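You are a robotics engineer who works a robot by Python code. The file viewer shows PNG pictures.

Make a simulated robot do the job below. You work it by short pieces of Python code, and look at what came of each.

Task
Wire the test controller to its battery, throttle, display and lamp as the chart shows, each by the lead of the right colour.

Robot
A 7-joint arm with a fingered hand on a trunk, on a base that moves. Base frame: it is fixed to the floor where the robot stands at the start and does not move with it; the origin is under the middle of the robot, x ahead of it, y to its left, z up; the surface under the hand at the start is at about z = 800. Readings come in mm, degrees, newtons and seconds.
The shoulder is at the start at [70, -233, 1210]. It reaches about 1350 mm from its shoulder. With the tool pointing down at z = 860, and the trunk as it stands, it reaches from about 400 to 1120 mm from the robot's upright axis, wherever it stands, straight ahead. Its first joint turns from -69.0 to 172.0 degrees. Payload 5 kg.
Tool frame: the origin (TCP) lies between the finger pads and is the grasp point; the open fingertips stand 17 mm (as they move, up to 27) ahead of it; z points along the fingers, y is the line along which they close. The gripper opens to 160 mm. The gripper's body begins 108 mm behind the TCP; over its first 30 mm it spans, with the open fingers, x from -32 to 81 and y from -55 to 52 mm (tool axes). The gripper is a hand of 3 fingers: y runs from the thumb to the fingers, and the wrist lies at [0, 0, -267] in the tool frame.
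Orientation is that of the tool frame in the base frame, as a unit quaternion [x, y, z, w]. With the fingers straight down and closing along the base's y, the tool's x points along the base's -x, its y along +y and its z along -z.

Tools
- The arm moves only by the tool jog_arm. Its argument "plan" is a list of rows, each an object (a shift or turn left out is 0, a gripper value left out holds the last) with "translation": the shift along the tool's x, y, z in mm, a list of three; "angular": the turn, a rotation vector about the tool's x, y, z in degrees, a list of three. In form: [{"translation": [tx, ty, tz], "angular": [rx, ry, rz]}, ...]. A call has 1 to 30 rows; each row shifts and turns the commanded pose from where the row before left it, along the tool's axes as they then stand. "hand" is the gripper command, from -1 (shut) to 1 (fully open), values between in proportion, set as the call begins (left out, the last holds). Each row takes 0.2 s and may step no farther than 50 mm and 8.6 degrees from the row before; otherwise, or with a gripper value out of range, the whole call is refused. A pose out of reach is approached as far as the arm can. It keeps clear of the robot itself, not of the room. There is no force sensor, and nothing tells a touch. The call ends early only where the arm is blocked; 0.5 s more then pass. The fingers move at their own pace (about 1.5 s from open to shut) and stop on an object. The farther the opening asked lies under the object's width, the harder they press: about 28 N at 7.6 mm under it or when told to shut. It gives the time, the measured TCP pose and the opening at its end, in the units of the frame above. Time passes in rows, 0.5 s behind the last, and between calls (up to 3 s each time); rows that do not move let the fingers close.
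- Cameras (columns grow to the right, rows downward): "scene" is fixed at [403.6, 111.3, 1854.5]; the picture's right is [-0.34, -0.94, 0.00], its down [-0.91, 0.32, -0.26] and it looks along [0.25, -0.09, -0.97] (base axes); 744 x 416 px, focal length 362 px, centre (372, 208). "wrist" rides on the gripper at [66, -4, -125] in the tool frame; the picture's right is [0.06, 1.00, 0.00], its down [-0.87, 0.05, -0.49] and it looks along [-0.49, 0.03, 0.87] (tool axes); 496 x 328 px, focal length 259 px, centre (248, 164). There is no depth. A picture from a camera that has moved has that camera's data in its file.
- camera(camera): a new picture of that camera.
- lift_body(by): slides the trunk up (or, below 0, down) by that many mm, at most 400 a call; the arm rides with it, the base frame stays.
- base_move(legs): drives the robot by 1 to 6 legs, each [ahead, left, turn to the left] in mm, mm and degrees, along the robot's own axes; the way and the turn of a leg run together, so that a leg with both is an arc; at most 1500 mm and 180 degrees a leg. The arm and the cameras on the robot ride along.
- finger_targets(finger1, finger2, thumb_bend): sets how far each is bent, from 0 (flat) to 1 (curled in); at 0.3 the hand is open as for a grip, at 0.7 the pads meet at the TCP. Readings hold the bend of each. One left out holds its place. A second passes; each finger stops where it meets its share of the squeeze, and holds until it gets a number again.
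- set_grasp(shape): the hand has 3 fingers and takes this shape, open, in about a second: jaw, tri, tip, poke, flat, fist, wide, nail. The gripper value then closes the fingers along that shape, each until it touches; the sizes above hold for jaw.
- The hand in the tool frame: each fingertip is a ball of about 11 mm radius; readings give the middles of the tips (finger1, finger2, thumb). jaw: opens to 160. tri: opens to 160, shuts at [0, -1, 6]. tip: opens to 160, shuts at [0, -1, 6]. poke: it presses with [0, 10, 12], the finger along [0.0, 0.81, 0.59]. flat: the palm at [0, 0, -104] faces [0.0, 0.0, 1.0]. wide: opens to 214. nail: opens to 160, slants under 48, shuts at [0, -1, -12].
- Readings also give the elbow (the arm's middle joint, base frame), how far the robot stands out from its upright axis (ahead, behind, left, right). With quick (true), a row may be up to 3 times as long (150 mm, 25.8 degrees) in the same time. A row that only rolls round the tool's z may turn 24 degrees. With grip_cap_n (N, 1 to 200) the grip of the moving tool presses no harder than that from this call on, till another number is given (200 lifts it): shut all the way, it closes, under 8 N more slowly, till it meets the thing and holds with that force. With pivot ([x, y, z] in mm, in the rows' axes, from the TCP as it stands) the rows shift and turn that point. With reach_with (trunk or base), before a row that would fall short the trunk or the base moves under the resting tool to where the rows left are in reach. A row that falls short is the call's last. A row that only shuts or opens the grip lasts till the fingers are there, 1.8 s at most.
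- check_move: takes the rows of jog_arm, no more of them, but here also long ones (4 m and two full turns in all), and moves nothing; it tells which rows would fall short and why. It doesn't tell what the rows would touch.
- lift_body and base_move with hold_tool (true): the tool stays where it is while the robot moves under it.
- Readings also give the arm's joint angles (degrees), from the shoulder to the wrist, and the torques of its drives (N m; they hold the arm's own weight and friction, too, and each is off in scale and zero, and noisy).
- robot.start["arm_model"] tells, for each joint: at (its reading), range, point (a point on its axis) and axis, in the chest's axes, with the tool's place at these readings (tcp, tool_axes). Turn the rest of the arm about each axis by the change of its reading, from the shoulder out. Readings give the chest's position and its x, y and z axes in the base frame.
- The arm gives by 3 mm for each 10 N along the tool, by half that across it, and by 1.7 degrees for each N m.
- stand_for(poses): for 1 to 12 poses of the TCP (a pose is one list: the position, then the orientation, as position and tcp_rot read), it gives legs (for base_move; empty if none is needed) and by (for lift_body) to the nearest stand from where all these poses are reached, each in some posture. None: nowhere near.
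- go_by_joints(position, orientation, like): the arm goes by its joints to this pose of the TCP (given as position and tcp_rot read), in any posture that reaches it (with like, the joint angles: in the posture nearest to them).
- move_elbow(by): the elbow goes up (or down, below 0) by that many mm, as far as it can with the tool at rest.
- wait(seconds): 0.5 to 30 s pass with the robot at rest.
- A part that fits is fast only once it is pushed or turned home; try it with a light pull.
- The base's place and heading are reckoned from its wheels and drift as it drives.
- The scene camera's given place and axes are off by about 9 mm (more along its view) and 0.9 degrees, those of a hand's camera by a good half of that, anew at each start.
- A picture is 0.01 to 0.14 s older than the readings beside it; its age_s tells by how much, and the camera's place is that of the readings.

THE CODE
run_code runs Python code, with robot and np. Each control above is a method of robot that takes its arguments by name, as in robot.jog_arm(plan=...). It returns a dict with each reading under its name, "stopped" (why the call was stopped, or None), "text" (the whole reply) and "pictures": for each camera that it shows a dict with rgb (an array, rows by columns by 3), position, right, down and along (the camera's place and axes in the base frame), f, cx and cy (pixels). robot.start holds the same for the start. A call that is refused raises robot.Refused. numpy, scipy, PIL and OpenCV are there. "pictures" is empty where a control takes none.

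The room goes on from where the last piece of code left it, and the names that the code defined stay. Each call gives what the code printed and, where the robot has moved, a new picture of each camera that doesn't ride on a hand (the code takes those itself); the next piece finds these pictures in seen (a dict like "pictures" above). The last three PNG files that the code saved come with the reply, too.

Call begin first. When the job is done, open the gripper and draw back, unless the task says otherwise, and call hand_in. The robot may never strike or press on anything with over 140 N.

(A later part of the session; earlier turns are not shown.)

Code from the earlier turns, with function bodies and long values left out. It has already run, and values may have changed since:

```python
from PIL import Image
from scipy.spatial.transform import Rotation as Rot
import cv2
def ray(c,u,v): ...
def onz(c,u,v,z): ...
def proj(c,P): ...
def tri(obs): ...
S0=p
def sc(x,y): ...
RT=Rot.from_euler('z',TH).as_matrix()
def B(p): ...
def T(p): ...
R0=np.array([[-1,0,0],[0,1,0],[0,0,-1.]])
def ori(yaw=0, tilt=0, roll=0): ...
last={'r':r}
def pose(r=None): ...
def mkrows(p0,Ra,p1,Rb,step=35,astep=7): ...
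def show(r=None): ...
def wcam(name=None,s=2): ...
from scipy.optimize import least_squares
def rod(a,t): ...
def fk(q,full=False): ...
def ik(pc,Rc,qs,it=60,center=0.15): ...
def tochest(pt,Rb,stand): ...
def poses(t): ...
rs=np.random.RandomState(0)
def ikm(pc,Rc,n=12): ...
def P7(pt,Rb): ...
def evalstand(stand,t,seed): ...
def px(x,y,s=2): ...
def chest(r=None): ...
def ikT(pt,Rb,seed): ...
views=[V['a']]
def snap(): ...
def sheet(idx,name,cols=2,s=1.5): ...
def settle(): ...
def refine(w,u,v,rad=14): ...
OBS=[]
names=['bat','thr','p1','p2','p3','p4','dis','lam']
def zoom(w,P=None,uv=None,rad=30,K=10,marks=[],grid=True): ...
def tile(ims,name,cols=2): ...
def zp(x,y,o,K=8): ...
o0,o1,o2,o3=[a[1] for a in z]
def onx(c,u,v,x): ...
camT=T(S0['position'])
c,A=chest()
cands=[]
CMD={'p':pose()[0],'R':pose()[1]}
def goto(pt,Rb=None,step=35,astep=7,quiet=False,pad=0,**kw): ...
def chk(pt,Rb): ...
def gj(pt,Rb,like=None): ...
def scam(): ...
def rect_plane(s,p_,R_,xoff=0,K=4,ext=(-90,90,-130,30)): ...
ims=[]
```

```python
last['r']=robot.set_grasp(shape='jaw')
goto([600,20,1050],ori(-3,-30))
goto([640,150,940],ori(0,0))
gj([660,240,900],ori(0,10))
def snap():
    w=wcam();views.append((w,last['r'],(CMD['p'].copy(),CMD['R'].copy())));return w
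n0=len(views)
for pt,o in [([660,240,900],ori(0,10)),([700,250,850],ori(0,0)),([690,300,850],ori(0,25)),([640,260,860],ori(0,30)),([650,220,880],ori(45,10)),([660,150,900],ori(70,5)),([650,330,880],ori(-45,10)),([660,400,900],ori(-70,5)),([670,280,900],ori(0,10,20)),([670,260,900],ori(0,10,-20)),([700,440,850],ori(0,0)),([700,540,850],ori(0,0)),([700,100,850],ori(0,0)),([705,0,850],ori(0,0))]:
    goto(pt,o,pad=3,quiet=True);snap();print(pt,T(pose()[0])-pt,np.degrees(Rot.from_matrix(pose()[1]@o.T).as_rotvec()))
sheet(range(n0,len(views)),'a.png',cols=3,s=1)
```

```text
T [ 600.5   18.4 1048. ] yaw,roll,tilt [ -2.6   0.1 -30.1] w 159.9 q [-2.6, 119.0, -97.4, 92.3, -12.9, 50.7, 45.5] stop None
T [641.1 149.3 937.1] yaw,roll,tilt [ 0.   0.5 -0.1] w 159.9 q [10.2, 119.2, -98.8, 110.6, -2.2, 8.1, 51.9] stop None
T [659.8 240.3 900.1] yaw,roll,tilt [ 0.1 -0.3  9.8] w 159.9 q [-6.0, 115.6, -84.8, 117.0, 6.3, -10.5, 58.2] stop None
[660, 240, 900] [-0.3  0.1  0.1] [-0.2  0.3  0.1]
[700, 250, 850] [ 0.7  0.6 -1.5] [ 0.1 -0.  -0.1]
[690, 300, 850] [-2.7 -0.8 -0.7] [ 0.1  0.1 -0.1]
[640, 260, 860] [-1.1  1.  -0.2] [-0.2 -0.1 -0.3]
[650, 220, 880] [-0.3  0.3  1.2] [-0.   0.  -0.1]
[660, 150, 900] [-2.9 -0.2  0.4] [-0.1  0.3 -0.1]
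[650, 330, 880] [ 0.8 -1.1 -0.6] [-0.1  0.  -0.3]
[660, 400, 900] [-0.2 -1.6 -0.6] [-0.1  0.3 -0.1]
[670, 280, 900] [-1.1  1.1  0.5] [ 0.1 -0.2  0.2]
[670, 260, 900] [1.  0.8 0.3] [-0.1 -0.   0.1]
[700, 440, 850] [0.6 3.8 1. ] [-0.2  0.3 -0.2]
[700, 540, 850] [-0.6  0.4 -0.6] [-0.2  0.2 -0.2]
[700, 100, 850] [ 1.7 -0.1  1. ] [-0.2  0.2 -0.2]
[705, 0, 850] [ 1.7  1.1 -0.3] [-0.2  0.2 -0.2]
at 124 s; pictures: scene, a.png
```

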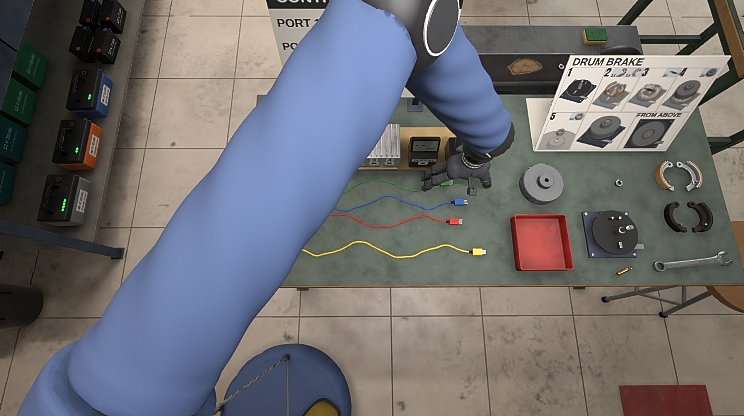

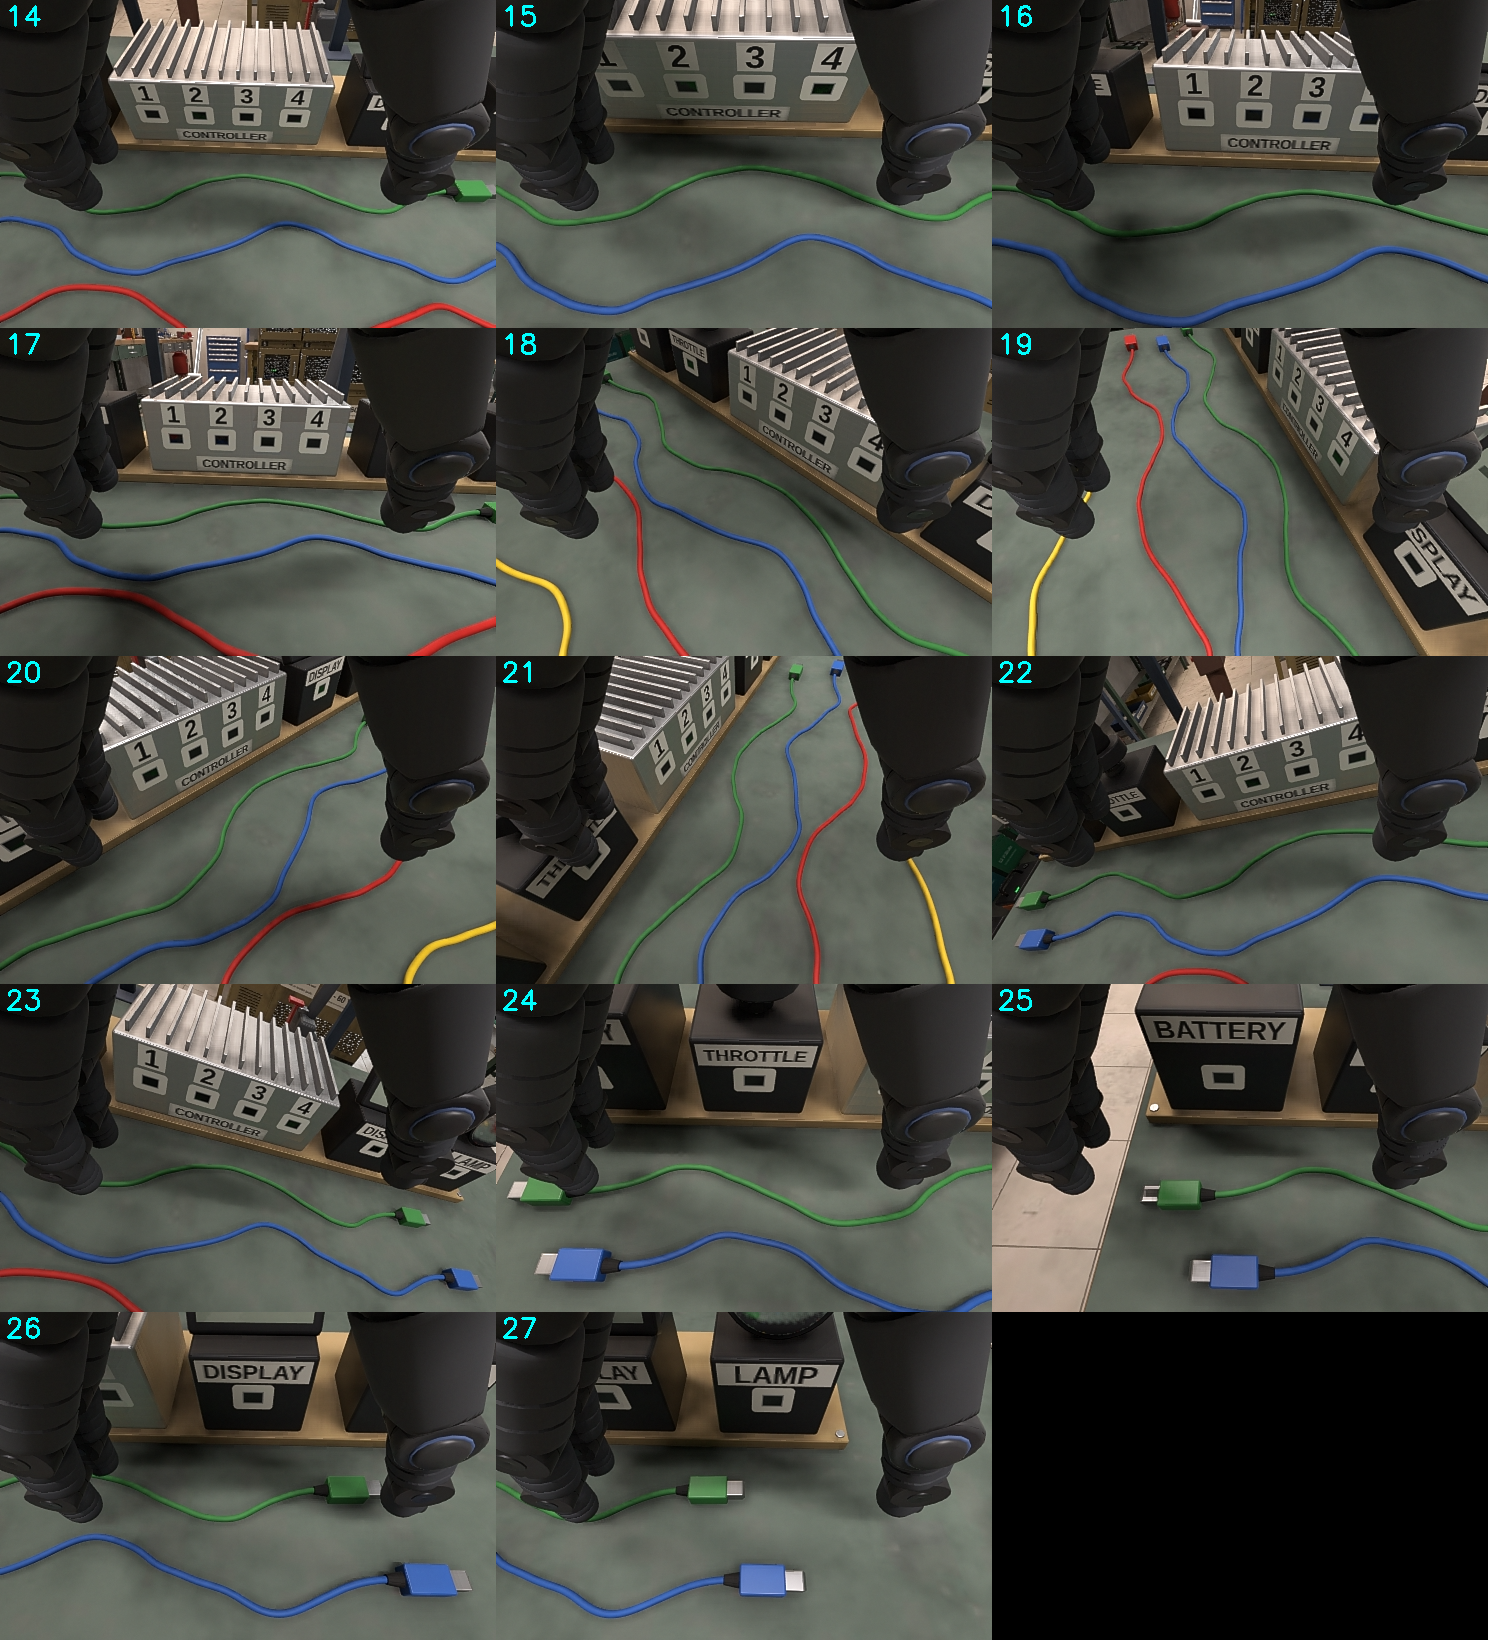

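```python
SOCK={n:tri([(views[i][0],u,v) for i,m,u,v in OBS if m==n])[0] for n in names}
vis={14:'p1 p2 p3 p4',15:'p1 p2 p3 p4',16:'p1 p2 p3',17:'p1 p2 p3 p4',18:'thr p1 p2 p3',19:'p2 p3 p4 dis',20:'p1 p2 p3 p4 dis',21:'p1 p2',22:'p1 p2 p3',23:'p1 p2 p3 p4',24:'thr',25:'bat',26:'dis',27:'lam'}
OBS=[o for o in OBS if o[0]<14]
for i,s in vis.items():
    for n in s.split():
        w=views[i][0];u,v=proj(w,SOCK[n])
        g=cv2.GaussianBlur(cv2.cvtColor(w['rgb'],cv2.COLOR_RGB2GRAY).astype(np.float32),(0,0),1.5)
        sub=g[int(v)-4:int(v)+5,int(u)-4:int(u)+5];dy,dx=np.unravel_index(sub.argmin(),sub.shape)
        u1,v1=int(u)-4+dx+.5,int(v)-4+dy+.5
        u2,v2,a=refine(w,u1,v1,18);u2,v2,a=refine(w,u2,v2,18)
        if abs(u2-u)+abs(v2-v)>5 or a>250: print('check',i,n,u2-u,v2-v,a)
        else: OBS.append((i,n,u2,v2))
# nominal mount from the average of the given camera data
Ms=[];ts=[]
for vw in views:
    w,r=vw[:2];p_,R_=pose(r);Ms.append(R_.T@np.c_[w['right'],w['down'],w['along']]);ts.append(R_.T@(w['position']-p_))
Mn=Rot.from_matrix(np.array(Ms)).mean().as_matrix();tn=np.mean(ts,0);print(tn,np.round(Mn,4).tolist(),np.std(ts,0))
def toolfromcam(w):
    Rc=np.c_[w['right'],w['down'],w['along']];R_=Rot.from_matrix(Rc@Mn.T).as_matrix();return w['position']-R_@tn,R_
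def mkcam(p_,R_,tm,Mm,rgb=None,f=259.2):
    Rc=R_@Mm;return dict(position=p_+R_@tm,right=Rc[:,0],down=Rc[:,1],along=Rc[:,2],f=f,cx=248.,cy=164.,rgb=rgb)
def meanpose(ps): return np.mean([a[0] for a in ps],0),Rot.from_matrix(np.array([a[1] for a in ps])).mean().as_matrix()
def BA(idx,getpose,sp,sr,verbose=True):
    ob=[o for o in OBS if o[0] in idx];P0={i:getpose(views[i]) for i in idx};k={i:j for j,i in enumerate(idx)}
    def un(x):
        tm=tn+x[:3];Mm=Rot.from_rotvec(np.radians(x[3:6])).as_matrix()@Mn
        S={n:SOCK[n]+x[6+3*j:9+3*j] for j,n in enumerate(names)}
        d=x[30:].reshape(-1,6);return tm,Mm,S,d
    def f(x):
        tm,Mm,S,d=un(x);cams={i:mkcam(P0[i][0]+d[k[i],:3],Rot.from_rotvec(np.radians(d[k[i],3:])).as_matrix()@P0[i][1],tm,Mm) for i in idx}
        e=[(proj(cams[i],S[n])-[u,v])/0.25 for i,n,u,v in ob]
        return np.r_[np.concatenate(e),(d[:,:3]/np.array([sp(i) for i in idx])[:,None]).ravel(),(d[:,3:]/np.array([sr(i) for i in idx])[:,None]).ravel(),x[:3]/4,x[3:6]/0.5,x[6:30]/20]
    s=least_squares(f,np.zeros(30+6*len(idx)),loss='soft_l1',f_scale=2);tm,Mm,S,d=un(s.x)
    sd=np.sqrt(np.diag(np.linalg.inv(s.jac.T@s.jac)))
    print('cost',round(s.cost,1),'mount d',np.round(s.x[:6],2).tolist(),'sd',np.round(sd[:6],2).tolist(),'pix rms',np.std(s.fun[:2*len(ob)])*.25,'d rms',np.round(d.std(0),2).tolist())
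    if verbose:
        for j,n in enumerate(names): print(n,T(S[n]),sd[6+3*j:9+3*j])
    return tm,Mm,S,d
new=list(range(14,28))
_=BA(new,lambda v:v[2],lambda i:.6,lambda i:.12,False)
_=BA(new,lambda v:meanpose([pose(v[1]),toolfromcam(v[0])]),lambda i:.6,lambda i:.12,False)
def best(v): return meanpose([pose(v[1]),toolfromcam(v[0])]+([v[2]] if len(v)>2 else []))
TM,MM,S,d=BA(list(range(28)),best,lambda i:.8 if i<14 else .6,lambda i:.15)
```

```text
check 19 p4 4.283205336686478 -0.9358345583199252 88.75
check 19 dis 6.712227545364726 -0.24827588501095477 197.765625
check 23 p1 -1.718155212255283 -4.123928828711371 133.0
check 23 p2 -1.6799918470842385 -4.196704711626069 114.25
check 23 p3 -1.3640001469129288 -3.6852256415384943 98.484375
[  66.5   -4.  -124.4] [[0.0622, -0.8692, -0.4905], [0.9981, 0.0539, 0.031], [-0.0005, -0.4915, 0.8709]] [0.9 0.9 0.6]
cost 22.1 mount d [-2.16, -2.74, -6.05, -0.14, 0.17, 0.19] sd [1.1, 1.34, 1.48, 0.25, 0.16, 0.19] pix rms 0.07331165453779676 d rms [0.53, 0.65, 0.44, 0.04, 0.04, 0.05]
cost 4.2 mount d [-0.08, -3.98, -3.59, -0.22, -0.01, -0.01] sd [1.04, 1.32, 1.26, 0.25, 0.16, 0.18] pix rms 0.03536210778875726 d rms [0.2, 0.21, 0.15, 0.01, 0.01, 0.02]
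cost 16.0 mount d [0.25, -3.58, -5.2, -0.22, 0.09, 0.12] sd [0.67, 0.85, 0.79, 0.13, 0.14, 0.11] pix rms 0.0408692609417691 d rms [0.34, 0.38, 0.35, 0.03, 0.03, 0.04]
bat [759.  552.2 848.8] [1.4 0.6 1.3]
thr [760.6 436.7 849.8] [0.6 0.6 0.9]
p1 [763.1 335.7 850.1] [0.4 0.5 0.9]
p2 [764.3 289.8 850.1] [0.4 0.5 0.9]
p3 [765.5 243.8 850.2] [0.4 0.5 0.9]
p4 [766.7 197.8 850.3] [0.5 0.5 0.9]
dis [769.3  96.9 850.5] [0.6 0.6 0.9]
lam [772.1 -17.8 850.7] [1.4 0.9 1.4]
at 124 s; pictures: none, as the robot has not moved
```

```python
def cam(v,w=None):
    return mkcam(*best2(v),TM,MM,v[0]['rgb'])
def best2(v): return meanpose([pose(v[1]),toolfromcam(v[0])])
for i,ns in [(19,'p4 dis'),(23,'p1 p2 p3')]:
    for n in ns.split():
        u,v=proj(cam(views[i]),S[n]);u2,v2,a=refine(views[i][0],u,v,18);print(i,n,u2-u,v2-v);OBS.append((i,n,u2,v2))
TM,MM,S,d=BA(list(range(28)),best2,lambda i:.7,lambda i:.13,False)
Ps=np.array([S[n] for n in names]);dirv=np.linalg.svd((Ps-Ps.mean(0))[:,:2])[2][0];dirv*=np.sign(dirv[1])
TH=np.arctan2(-dirv[0],dirv[1]);print(np.degrees(TH));RT=Rot.from_euler('z',TH).as_matrix()
ST={n:T(S[n]) for n in names};print(ST,TM)
def colmask(rgb,c):
    h=cv2.cvtColor(rgb,cv2.COLOR_RGB2HSV);H,Sa,Va=[h[...,i].astype(int) for i in range(3)]
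    if c=='g': return (H>42)&(H<75)&(Sa>75)
    if c=='b': return (H>100)&(H<125)&(Sa>75)&(Va>40)
    if c=='r': return ((H<8)|(H>172))&(Sa>90)&(Va>50)
    if c=='y': return (H>20)&(H<35)&(Sa>110)&(Va>90)
# plug model (s forward, l left, h up), origin at the body centre
def boxedges(s0,s1,w,h):
    c=[(s,l,z_) for s in (s0,s1) for l in (-w/2,w/2) for z_ in (-h/2,h/2)]
    return [(c[i],c[j]) for i in range(8) for j in range(i+1,8) if sum(a!=b for a,b in zip(c[i],c[j]))==1]
PE=boxedges(-14,14,18,12)+boxedges(14,26,12,7)+[((-14,0,0),(-24,0,0))]
def overlay(c,Pb,Rp,rad=45,K=8,extra=[],center=None,draw=True):
    a,(x0,y0)=zoom(c,uv=proj(c,Pb if center is None else center),rad=rad,K=K)
    def q(P):
        u,v=proj(c,P);return (int(round((496-u-x0)*K)),int(round((328-v-y0)*K)))
    if draw:
        for e in PE: cv2.line(a,q(Pb+Rp@e[0]),q(Pb+Rp@e[1]),(255,0,255),1,cv2.LINE_AA)
    for e in extra: cv2.line(a,q(e[0]),q(e[1]),(0,255,255),1,cv2.LINE_AA)
    return a
for n,a,b in [('farL',(190,210),(868-640,205)),('farR',(470,215),(1152-640,215)),('nearL',(164,382),(788-640,392)),('nearR',(460,390),(1090-640,400)),('botL',(172,440),(835-640,440))]:
    P,res=tri([(cam(views[0]),*zp(*a,o0)),(cam(views[1]),*zp(*b,o1))]);print(n,T(P))
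```

```text
19 p4 0.8442622950819612 0.32525287757238175
19 dis 1.4631341656757826 0.7015408244153747
23 p1 -0.24470887789942708 -0.52330595784764
23 p2 -0.27725415464908565 -0.49942487295700744
23 p3 -0.2917565085449496 -0.4086507746366408
cost 13.6 mount d [0.87, -3.97, -4.79, -0.25, 0.08, 0.07] sd [0.61, 0.76, 0.78, 0.12, 0.12, 0.1] pix rms 0.03762689562507207 d rms [0.29, 0.36, 0.32, 0.03, 0.02, 0.02]
-18.075141937450404
{'bat': array([771.5, 533.2, 848.5]), 'thr': array([770.9, 417.8, 849.1]), 'p1': array([771. , 316.7, 849.3]), 'p2': array([771.2, 270.6, 849.4]), 'p3': array([771.2, 224.5, 849.5]), 'p4': array([771.3, 178.5, 849.6]), 'dis': array([771.2,  77.6, 849.9]), 'lam': array([771.3, -37.1, 850.1])} [  67.4   -7.9 -129.2]
farL [665.2 536.  810.2]
farR [665.3 508.3 810.7]
nearL [648.3 535.7 809.8]
nearR [648.5 508.1 810.3]
botL [647.9 536.4 797.7]
at 124 s; pictures: none, as the robot has not moved
```

```python
from scipy.ndimage import map_coordinates
def projN(c,P):
    d=P-c['position'];zz=d@c['along']
    return np.stack([c['cx']+c['f']*(d@c['right'])/zz,c['cy']+c['f']*(d@c['down'])/zz],-1)
def Rz(a): return Rot.from_euler('z',a,degrees=True).as_matrix()
def colscore(rgb,c):
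    a=rgb.astype(np.float32)+12;R_,G_,B_=a[...,0],a[...,1],a[...,2];s=R_+G_+B_
    if c=='g': return np.clip(((G_-np.maximum(R_,B_))/s-0.035)/0.06,0,1)
    if c=='b': return np.clip(((B_-np.maximum(R_,G_))/s-0.01)/0.08,0,1)
    if c=='r': return np.clip(((R_-np.maximum(G_,B_))/s-0.03)/0.1,0,1)
    if c=='y': return np.clip(((np.minimum(R_,G_)-B_)/s-0.03)/0.1,0,1)
BODY=np.array([(s,l,h) for s in (-14,14) for l in (-9,9) for h in (-6,6)],float)
TIP=np.array([(s,l,h) for s in (14,26) for l in (-6,6) for h in (-3.5,3.5)],float)
BOOT=np.array([(s,r_*np.cos(a),r_*np.sin(a)) for s,r_ in ((-14,4.6),(-24,3.1)) for a in np.arange(12)*np.pi/6])
from scipy.spatial import ConvexHull
def sdpoly(uv,X):
    h=ConvexHull(uv);return (X@h.equations[:,:2].T+h.equations[:,2]).max(-1)
def fit_table(cs,col,P0,yaw0,fixz=None):
    # silhouette fit of the coloured body lying flat; cs: list of cameras
    x=np.array([*P0,yaw0],float)
    for it,soft in enumerate((3,1.2,.7)):
        dat=[]
        for c in cs:
            uv=projN(c,B(x[:3])+BODY@(RT@Rz(x[3])).T);lo=np.maximum(uv.min(0)-10,0).astype(int);hi=np.minimum(uv.max(0)+10,[495,327]).astype(int)
            U,Vv=np.meshgrid(np.arange(lo[0],hi[0]),np.arange(lo[1],hi[1]));X=np.c_[U.ravel(),Vv.ravel()]+.5
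            sc_=colscore(c['rgb'],col)[Vv.ravel(),U.ravel()]
            keep=np.ones(len(X),bool)
            if it>0:
                Rp=RT@Rz(x[3])
                keep&=sdpoly(projN(c,B(x[:3])+BOOT@Rp.T),X)>1.5
            dat.append((c,X[keep],sc_[keep]))
        def f(x):
            Rp=RT@Rz(x[3]);e=[]
            for c,X,sc_ in dat:
                e.append(1/(1+np.exp(np.clip(sdpoly(projN(c,B(x[:3])+BODY@Rp.T),X)/soft*2,-30,30)))-sc_)
            return np.r_[np.concatenate(e),(x[2]-(fixz or 805))*(10 if fixz else .02)]
        s=least_squares(f,x,diff_step=None,x_scale=[1,1,1,3]);x=s.x
    return x
PL={}
for n,col,idx,P0,yw in [('gL','g',[0,13,25],(703,553,805),90),('bL','b',[0,1,24,25],(657,522,805),90),('gR','g',[5,6,7,8,27],(720,-2,805),-90),('bR','b',[5,6,7,26,27],(658,-42,805),-90)]:
    PL[n]=fit_table([cam(views[i]) for i in idx],col,P0,yw);print(n,PL[n])
tile([overlay(cam(views[i]),B(PL[n][:3]),RT@Rz(PL[n][3]),K=7) for n,i in [('gL',25),('bL',25),('gR',27),('bR',27)]],'a.png')
```

```text
gL [703.6 561.1 804.6  92.5]
bL [656.1 521.6 805.4  90.6]
gR [722.7   7.1 807.9 -87.2]
bR [661.8 -32.1 807.9 -88.9]
at 124 s; pictures: a.png
```

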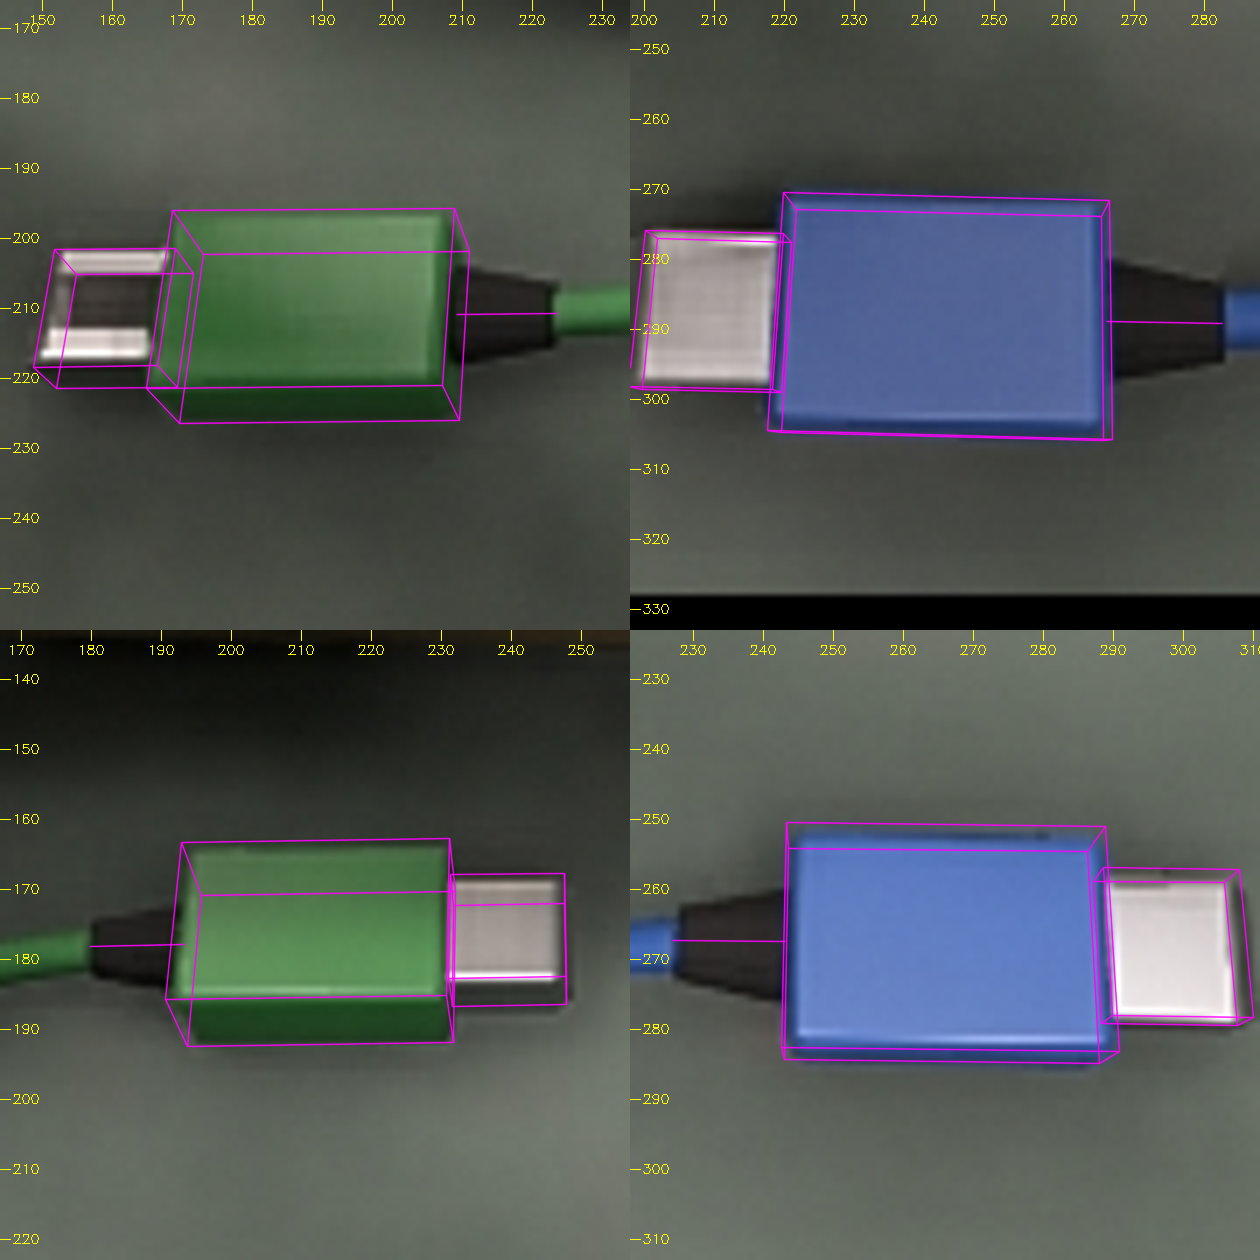

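```python
goto([640,0,880],ori(0,0))
last['r']=robot.jog_arm(plan=[{}]*8,hand=-0.775);print(last['r']['gripper_width'],last['r']['fingertips'],last['r']['bend'])
w=snap();ct=mkcam(np.zeros(3),np.eye(3),TM,MM,w['rgb'])
a=np.array(Image.fromarray((255*(w['rgb']/255.)**0.55).astype(np.uint8)).rotate(180).resize((1488,984),Image.BICUBIC))
def q3(P):
    u,v=proj(ct,np.array(P,float));return (int((496-u)*3),int((328-v)*3))
for P,rad in [((15,19.8,6),10.8),((-15,19.8,6),10.8),((0,-20.9,5),11.9)]:
    d=np.array(P)-TM;n=d/np.linalg.norm(d);e1=np.cross(n,[0,1,0]);e1/=np.linalg.norm(e1);e2=np.cross(n,e1)
    pts=np.array([q3(np.array(P)+rad*(np.cos(t)*e1+np.sin(t)*e2)) for t in np.linspace(0,2*np.pi,40)])
    cv2.polylines(a,[pts],True,(255,255,0),1,cv2.LINE_AA)
Image.fromarray(a).save('a.png')
Rv=ori(-7,-60);pv=Rot.from_euler('z',-19.5,degrees=True).apply([563,1,1218]);Rv=Rot.from_euler('z',-19.5-np.degrees(TH),degrees=True).as_matrix()@Rv
print('scene sight line in tool',Rv.T@(pv-S0['position']))
```

```text
T [642.8  -2.6 880.3] yaw,roll,tilt [-0.1  0.1 -0.1] w 159.9 q [-15.1, 107.4, -100.5, 94.9, 25.9, 12.0, 58.0] stop None
18.4 [[14.9, 20.1, 5.5], [-14.9, 20.0, 6.5], [-0.3, -20.9, 4.6]] [0.66, 0.66, 0.66]
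scene sight line in tool [-674.8 -210.1  104.2]
at 129 s; pictures: scene, a.png
```

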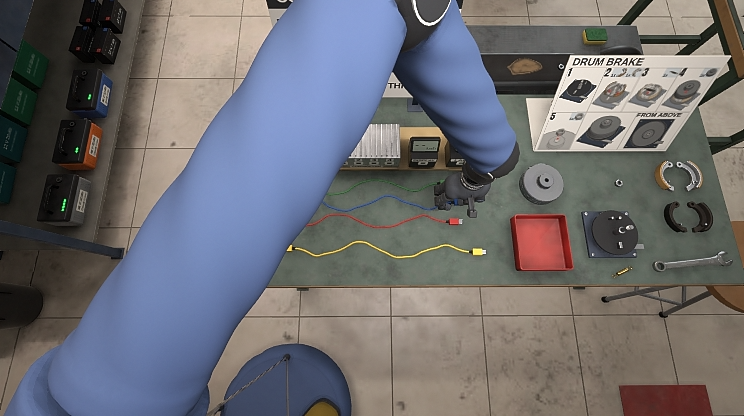

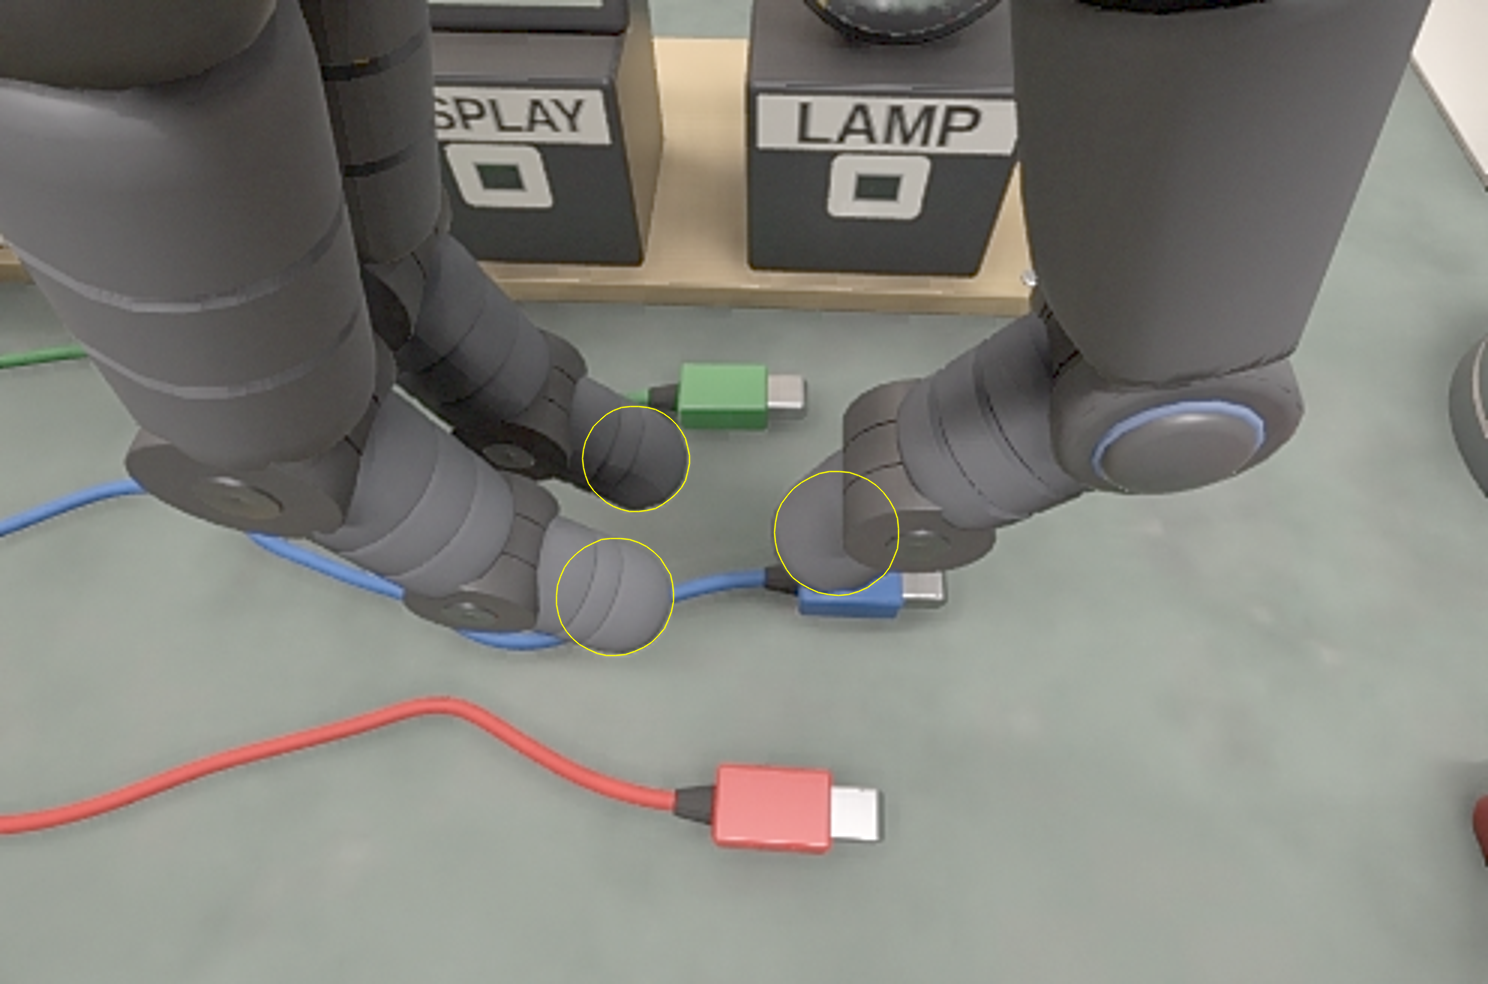

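```python
c2=dict(ct);c2['position']=ct['position']+[30,0,0]
print('finger distal joint',tri([(ct,*px(466,609,3)),(c2,*px(509,455,3))]))
def onxt(uv,x):
    d=ray(ct,*uv);return ct['position']+d*(x-ct['position'][0])/d[0]
for x in (25,27,29): print(x,'distal',onxt(px(466,609,3),x),'knuckle',onxt(px(238,497,3),x),onxt(px(128,465,3),x))
for x in (12,14,16): print(x,'thumb distal',onxt(px(925,540,3),x),onxt(px(995,540,3),x),'knuckle',onxt(px(1180,445,3),x+2),onxt(px(1303,410,3),x))
```

```text
finger distal joint (array([24.6, 40.5, -9. ]), [array([-0.8, -0.2]), array([0.7, 0.2])])
25 distal [ 25.   40.3 -10.5] knuckle [ 25.   57.3 -46.1] [ 25.   66.4 -52.7]
27 distal [ 27.   38.  -16.1] knuckle [ 27.   54.2 -50. ] [ 27.   62.9 -56.4]
29 distal [ 29.   35.8 -21.7] knuckle [ 29.   51.1 -53.9] [ 29.   59.4 -60. ]
12 thumb distal [ 12.  -32.7 -18.1] [ 12.  -43.3 -19.4] knuckle [ 14.  -56.3 -51. ] [ 12.  -68.  -56.3]
14 thumb distal [ 14.  -31.8 -22.1] [ 14.  -42.  -23.3] knuckle [ 16.  -54.5 -53.9] [ 14.  -65.8 -58.9]
16 thumb distal [ 16.  -30.9 -26.1] [ 16.  -40.8 -27.3] knuckle [ 18.  -52.7 -56.9] [ 16.  -63.6 -61.6]
at 129 s; pictures: none, as the robot has not moved
```

```python
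def hv(wd): return wd/80-1
def grip_pose(pl,phi,sf,dz=0):
    # pl: x,y,z,yaw of the plug body; sf: place of the front finger along the plug
    ph=np.radians(phi)
    yf=(40.7-15*np.sin(ph))/np.cos(ph)/2-0.5   # finger centre's y when closed on the plug
    s0=sf-(15*np.cos(ph)-yf*np.sin(ph)); l0=19.8-(15*np.sin(ph)+yf*np.cos(ph))
    P=np.array(pl[:3],float)+Rz(pl[3])@[s0,l0,0];P[2]=pl[2]-6+17+dz
    return P,ori(pl[3]+phi,0)
def tabz(y): return 799.0+(533-y)*0.0028
pl=PL['bR'].copy();pl[2]=tabz(pl[1])+6
P,Rg=grip_pose(pl,10,2);print(P)
goto([P[0],P[1],880],Rg,hand=hv(70),pad=3);w1=snap()
goto([P[0],P[1],850],Rg,pad=3);w2=snap()
pl=fit_table([cam(views[-1]),cam(views[-2]),cam(views[27]),cam(views[7])],'b',pl[:3],pl[3]);print(pl)
tile([np.rot90(w1['rgb'],2),np.rot90(w2['rgb'],2)],'a.png')
tile([overlay(cam(views[i]),B(pl[:3]),RT@Rz(pl[3]),K=7) for i in (-2,-1)],'b.png')
```

```text
[660.3 -22.6 817.6]
T [659.7 -22.7 878.4] yaw,roll,tilt [-78.7  -0.2  -0.1] w 69.2 q [-2.6, 107.3, -108.0, 91.2, 20.4, 16.0, 134.3] stop None
T [660.3 -21.8 851. ] yaw,roll,tilt [-78.7  -0.2   0. ] w 69.2 q [-2.1, 104.6, -108.2, 89.2, 20.2, 15.1, 134.8] stop None
[661.7 -32.1 808.7 -89.4]
at 133 s; pictures: scene, a.png, b.png
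```

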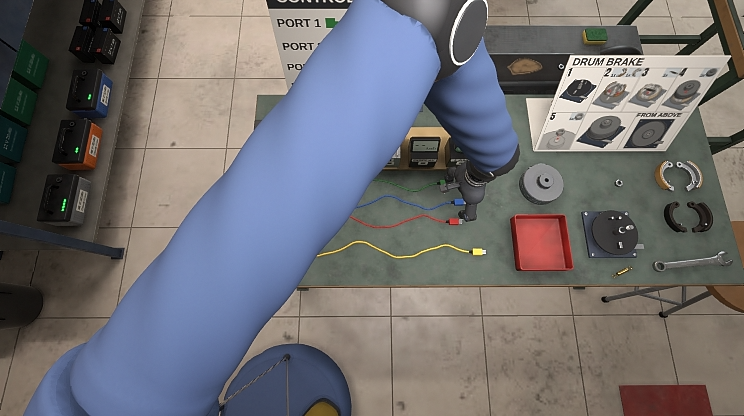

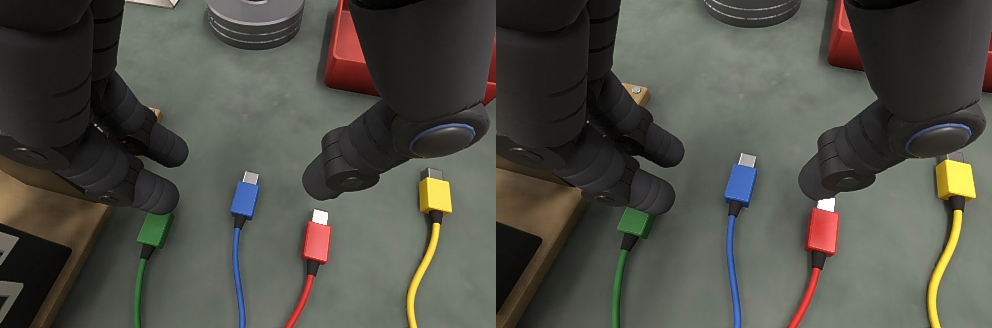

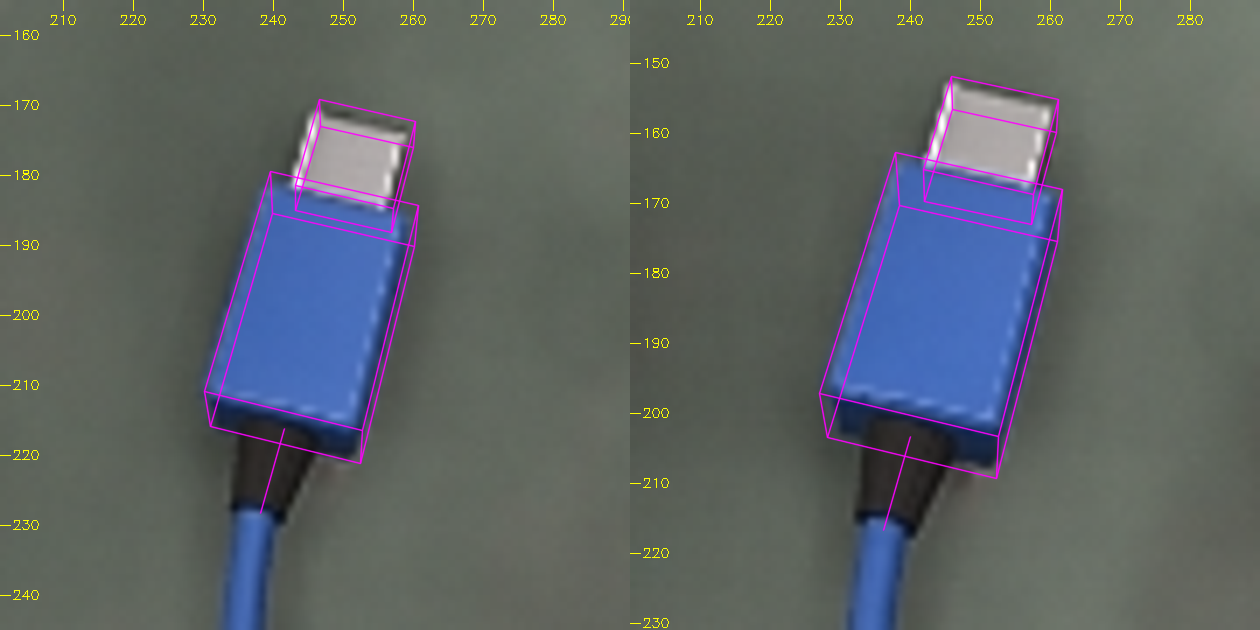

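```python
P,Rg=grip_pose([661.7,-32.1,806.6,-89.4],10,2);print(P)
goto([P[0],P[1],835],Rg,hand=hv(29),pad=5)
def rep(r=None):
    r=r or last['r'];print(' err',T(pose(r)[0]-CMD['p']),'w',r['gripper_width'],'tips',r['fingertips'],'tq',r['joint torques'][:6])
desc=[]
for z_ in (824,822,820,819,818,817,816):
    goto([P[0],P[1],z_],Rg,step=5,pad=1,quiet=True);print(z_,end='');rep();desc.append(snap())
def shift(w0,w1,box):
    g0,g1=[cv2.cvtColor(np.ascontiguousarray(np.rot90(w['rgb'],2)),cv2.COLOR_RGB2GRAY).astype(np.float32)[box[1]:box[3],box[0]:box[2]] for w in (w0,w1)]
    M=np.eye(2,3,dtype=np.float32);_,M=cv2.findTransformECC(g0,g1,M,cv2.MOTION_TRANSLATION);return np.round(M[:,2].astype(float),2).tolist()
print([(shift(desc[i],desc[i+1],(400,200,490,300)),shift(desc[i],desc[i+1],(90,230,160,300))) for i in range(len(desc)-1)])
wcam('a.png',3)
```

```text
[660.2 -22.6 817.6]
T [659.7 -21.6 834.5] yaw,roll,tilt [-79.3   0.1  -0.1] w 29.2 q [-1.7, 103.0, -108.7, 88.1, 20.7, 14.4, 135.6] stop None
824 err [0.1 0.7 0.3] w 29.7 tips [[15.3, 25.1, 5.8], [-14.9, 25.2, 6.1], [-0.4, -25.9, 4.3]] tq [-5.34, 79.83, -5.83, -9.31, 0.07, 0.37]
822 err [ 1.6  0.5 -0.1] w 29.7 tips [[15.3, 25.1, 5.8], [-14.9, 25.2, 6.1], [-0.4, -25.9, 4.3]] tq [-5.24, 79.9, -6.07, -8.98, -0.01, 0.39]
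820 err [0.  1.4 1. ] w 29.7 tips [[15.3, 25.1, 5.8], [-14.9, 25.2, 6.1], [-0.4, -25.9, 4.3]] tq [-5.44, 80.71, -5.85, -8.78, 0.06, 0.34]
819 err [ 0.1  0.7 -1.3] w 29.7 tips [[15.3, 25.1, 5.8], [-14.9, 25.2, 6.1], [-0.4, -25.9, 4.3]] tq [-5.47, 80.09, -6.12, -8.37, 0.03, 0.32]
818 err [-0.2  0.4  0.9] w 29.9 tips [[15.3, 25.1, 5.8], [-14.9, 25.2, 6.1], [-0.4, -25.9, 4.3]] tq [-5.6, 78.35, -5.91, -8.01, 0.02, 0.44]
817 err [-0.   0.3  1.6] w 30.0 tips [[15.3, 25.1, 5.8], [-14.9, 25.2, 6.1], [-0.4, -25.9, 4.3]] tq [-5.44, 74.52, -5.96, -8.42, -0.28, 0.25]
816 err [0.  0.2 2.8] w 28.6 tips [[15.3, 25.1, 5.8], [-14.9, 25.2, 6.1], [0.4, -25.9, 5.1]] tq [-4.87, 73.05, -5.16, -9.91, -0.33, -0.34]
Traceback (most recent call last):
  File "code33", line 12, in <module>
    print([(shift(desc[i],desc[i+1],(400,200,490,300)),shift(desc[i],desc[i+1],(90,230,160,300))) for i in range(len(desc)-1)])
            ~~~~~^^^^^^^^^^^^^^^^^^^^^^^^^^^^^^^^^^^^^
  File "code33", line 11, in shift
    M=np.eye(2,3,dtype=np.float32);_,M=cv2.findTransformECC(g0,g1,M,cv2.MOTION_TRANSLATION);return np.round(M[:,2].astype(float),2).tolist()
                                       ~~~~~~~~~~~~~~~~~~~~^^^^^^^^^^^^^^^^^^^^^^^^^^^^^^^^
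cv2.error: OpenCV(4.12.0) /io/opencv/modules/video/src/ecc.cpp:589: error: (-7:Iterations do not converge) The algorithm stopped before its convergence. The correlation is going to be minimized. Images may be uncorrelated or non-overlapped in function 'findTransformECC'
at 139 s; pictures: scene
```

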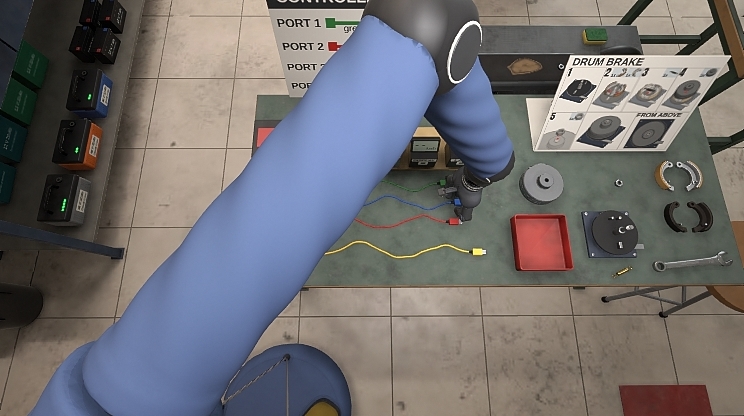

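```python
goto([P[0],P[1],818.3],Rg,step=5,pad=1,quiet=True);rep()
wA=snap()
last['r']=robot.jog_arm(plan=[{}]*5,hand=-1,grip_cap_n=15);rep();print(last['r']['bend'])
wB=snap()
def crop(w,box=(168,100,328,260),K=5,g=0.7):
    a=np.array(Image.fromarray((255*(w['rgb']/255.)**g).astype(np.uint8)).rotate(180).crop(box).resize(((box[2]-box[0])*K,(box[3]-box[1])*K),Image.BICUBIC));return a
tile([crop(wA,K=4),crop(wB,K=4)],'a.png')
```

```text
err [-0.2  0.7 -0.5] w 28.7 tips [[15.3, 25.1, 5.8], [-14.9, 25.2, 6.1], [0.4, -25.9, 5.1]] tq [-5.77, 76.89, -5.76, -8.8, -0.28, -0.1]
 err [-0.4  0.4 -0.4] w 10.0 tips [[14.5, 14.1, 6.4], [-14.7, 16.2, 5.3], [0.3, -16.8, 5.1]] tq [-4.24, 76.89, -4.48, -8.05, 0.41, 0.28]
[0.69, 0.67, 0.67]
at 141 s; pictures: scene, a.png
```

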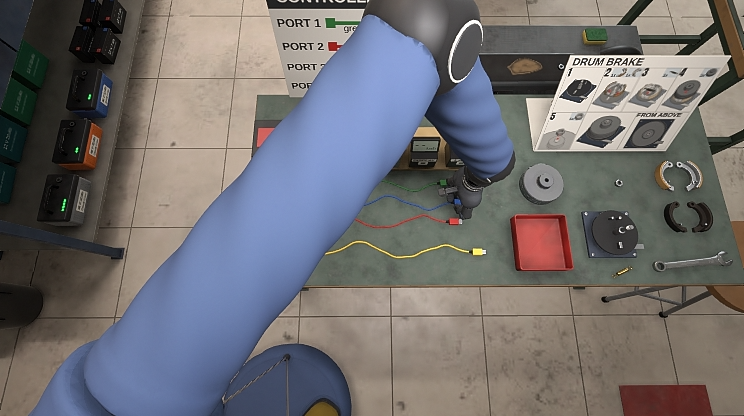

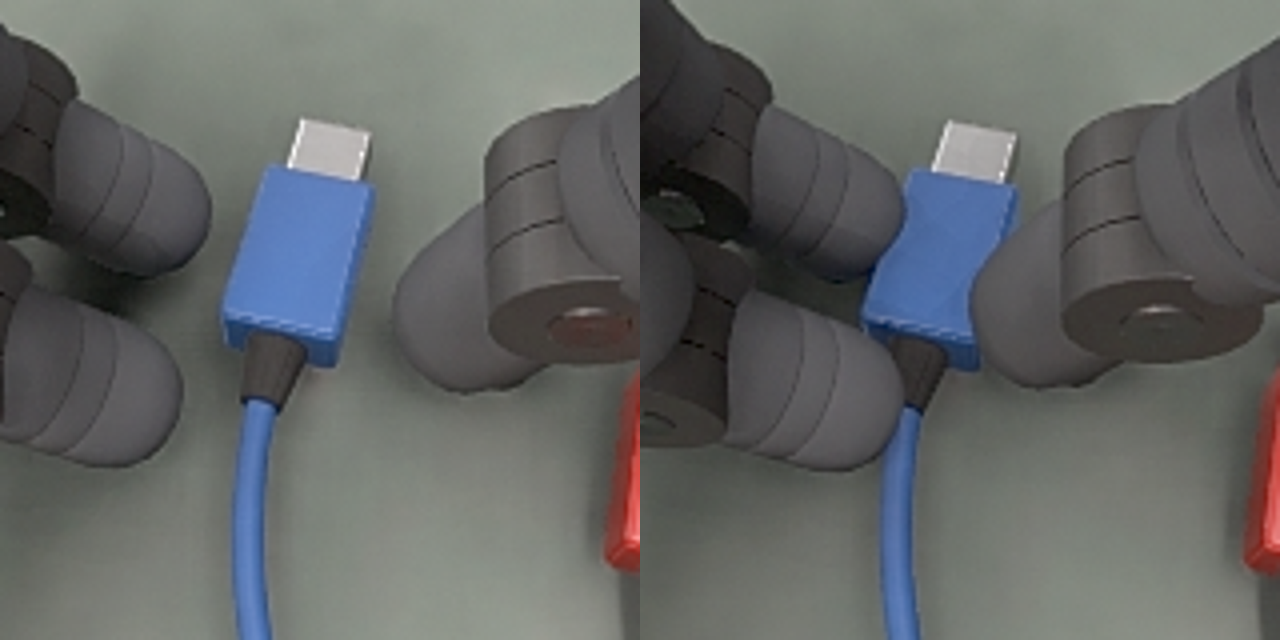

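```python
goto([P[0],P[1],828],Rg,step=3,pad=1,quiet=True);rep();wC=snap()
goto([P[0],P[1],868],Rg,step=8,pad=3,quiet=True);rep();wD=snap()
tile([crop(wC,K=4),crop(wD,K=4)],'a.png');wcam('b.png')
```

```text
err [-2.2 -0.   1.4] w 8.7 tips [[15.5, 10.1, 4.6], [-15.6, 17.3, 6.7], [-0.2, -15.3, 4.5]] tq [-5.97, 79.85, -6.02, -9.29, 0.06, 0.41]
 err [ 1.4  1.4 -0.6] w 8.7 tips [[15.5, 10.1, 4.6], [-15.6, 17.3, 6.7], [-0.2, -15.3, 4.5]] tq [-5.77, 80.31, -6.31, -9.2, 0.06, 0.34]
at 144 s; pictures: scene, a.png, b.png
```

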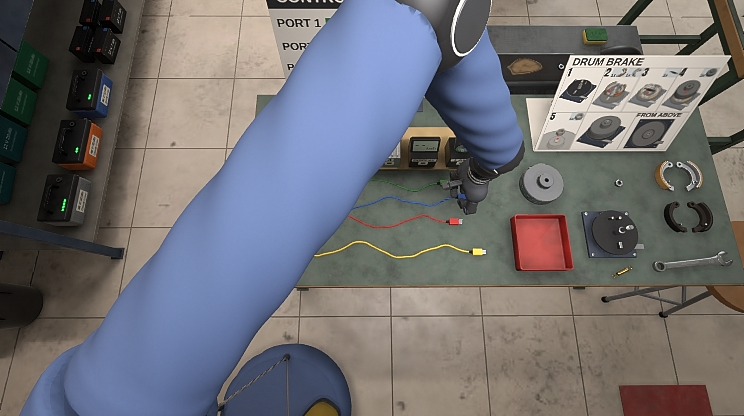

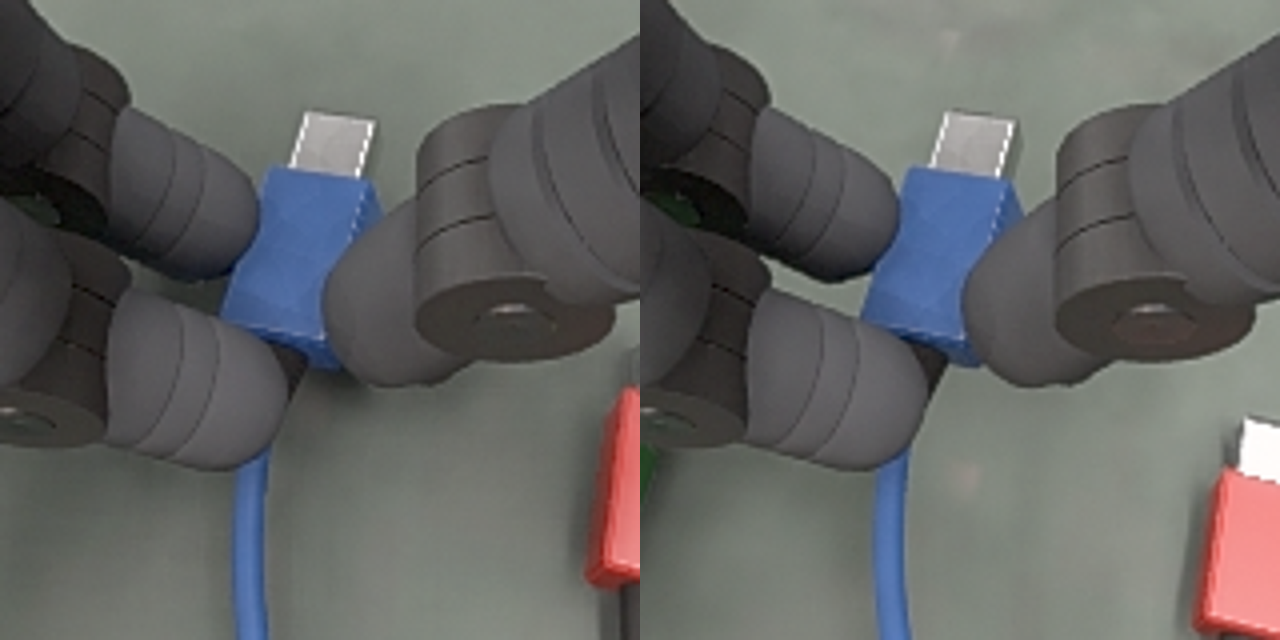

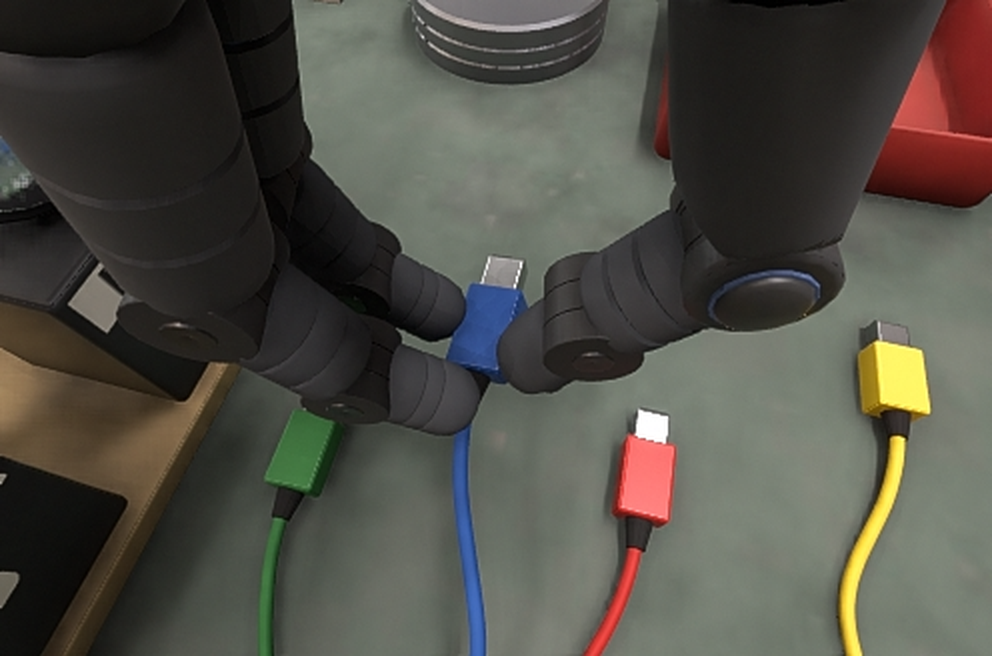

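```python
def tcam(w): return mkcam(np.zeros(3),np.eye(3),TM,MM,w['rgb'])
def inhand(x):
    # x: position in the hand frame H (forward, left, up from the TCP), then yaw, pitch(nose up), roll(left side up)
    Rp=Rot.from_euler('ZYX',[x[3],-x[4],x[5]],degrees=True).as_matrix()
    return R0.T@np.array(x[:3],float),R0.T@Rp
def showhand(w,x,K=12,rad=42,draw=True):
    return overlay(tcam(w),*inhand(x),rad=rad,K=K,draw=draw,center=R0.T@np.array([10,0,-11.]))
x0=[9.5,0,-11,-12,0,0]
tile([showhand(wA,x0,K=8),showhand(wD,x0,K=8,draw=False)],'a.png')
a,o=zoom(tcam(wD),uv=proj(tcam(wD),R0.T@np.array([10,0,-11.])),rad=42,K=14);print(o);Image.fromarray(a).save('b.png')
```

```text
(202, 124)
at 144 s; pictures: a.png, b.png
```

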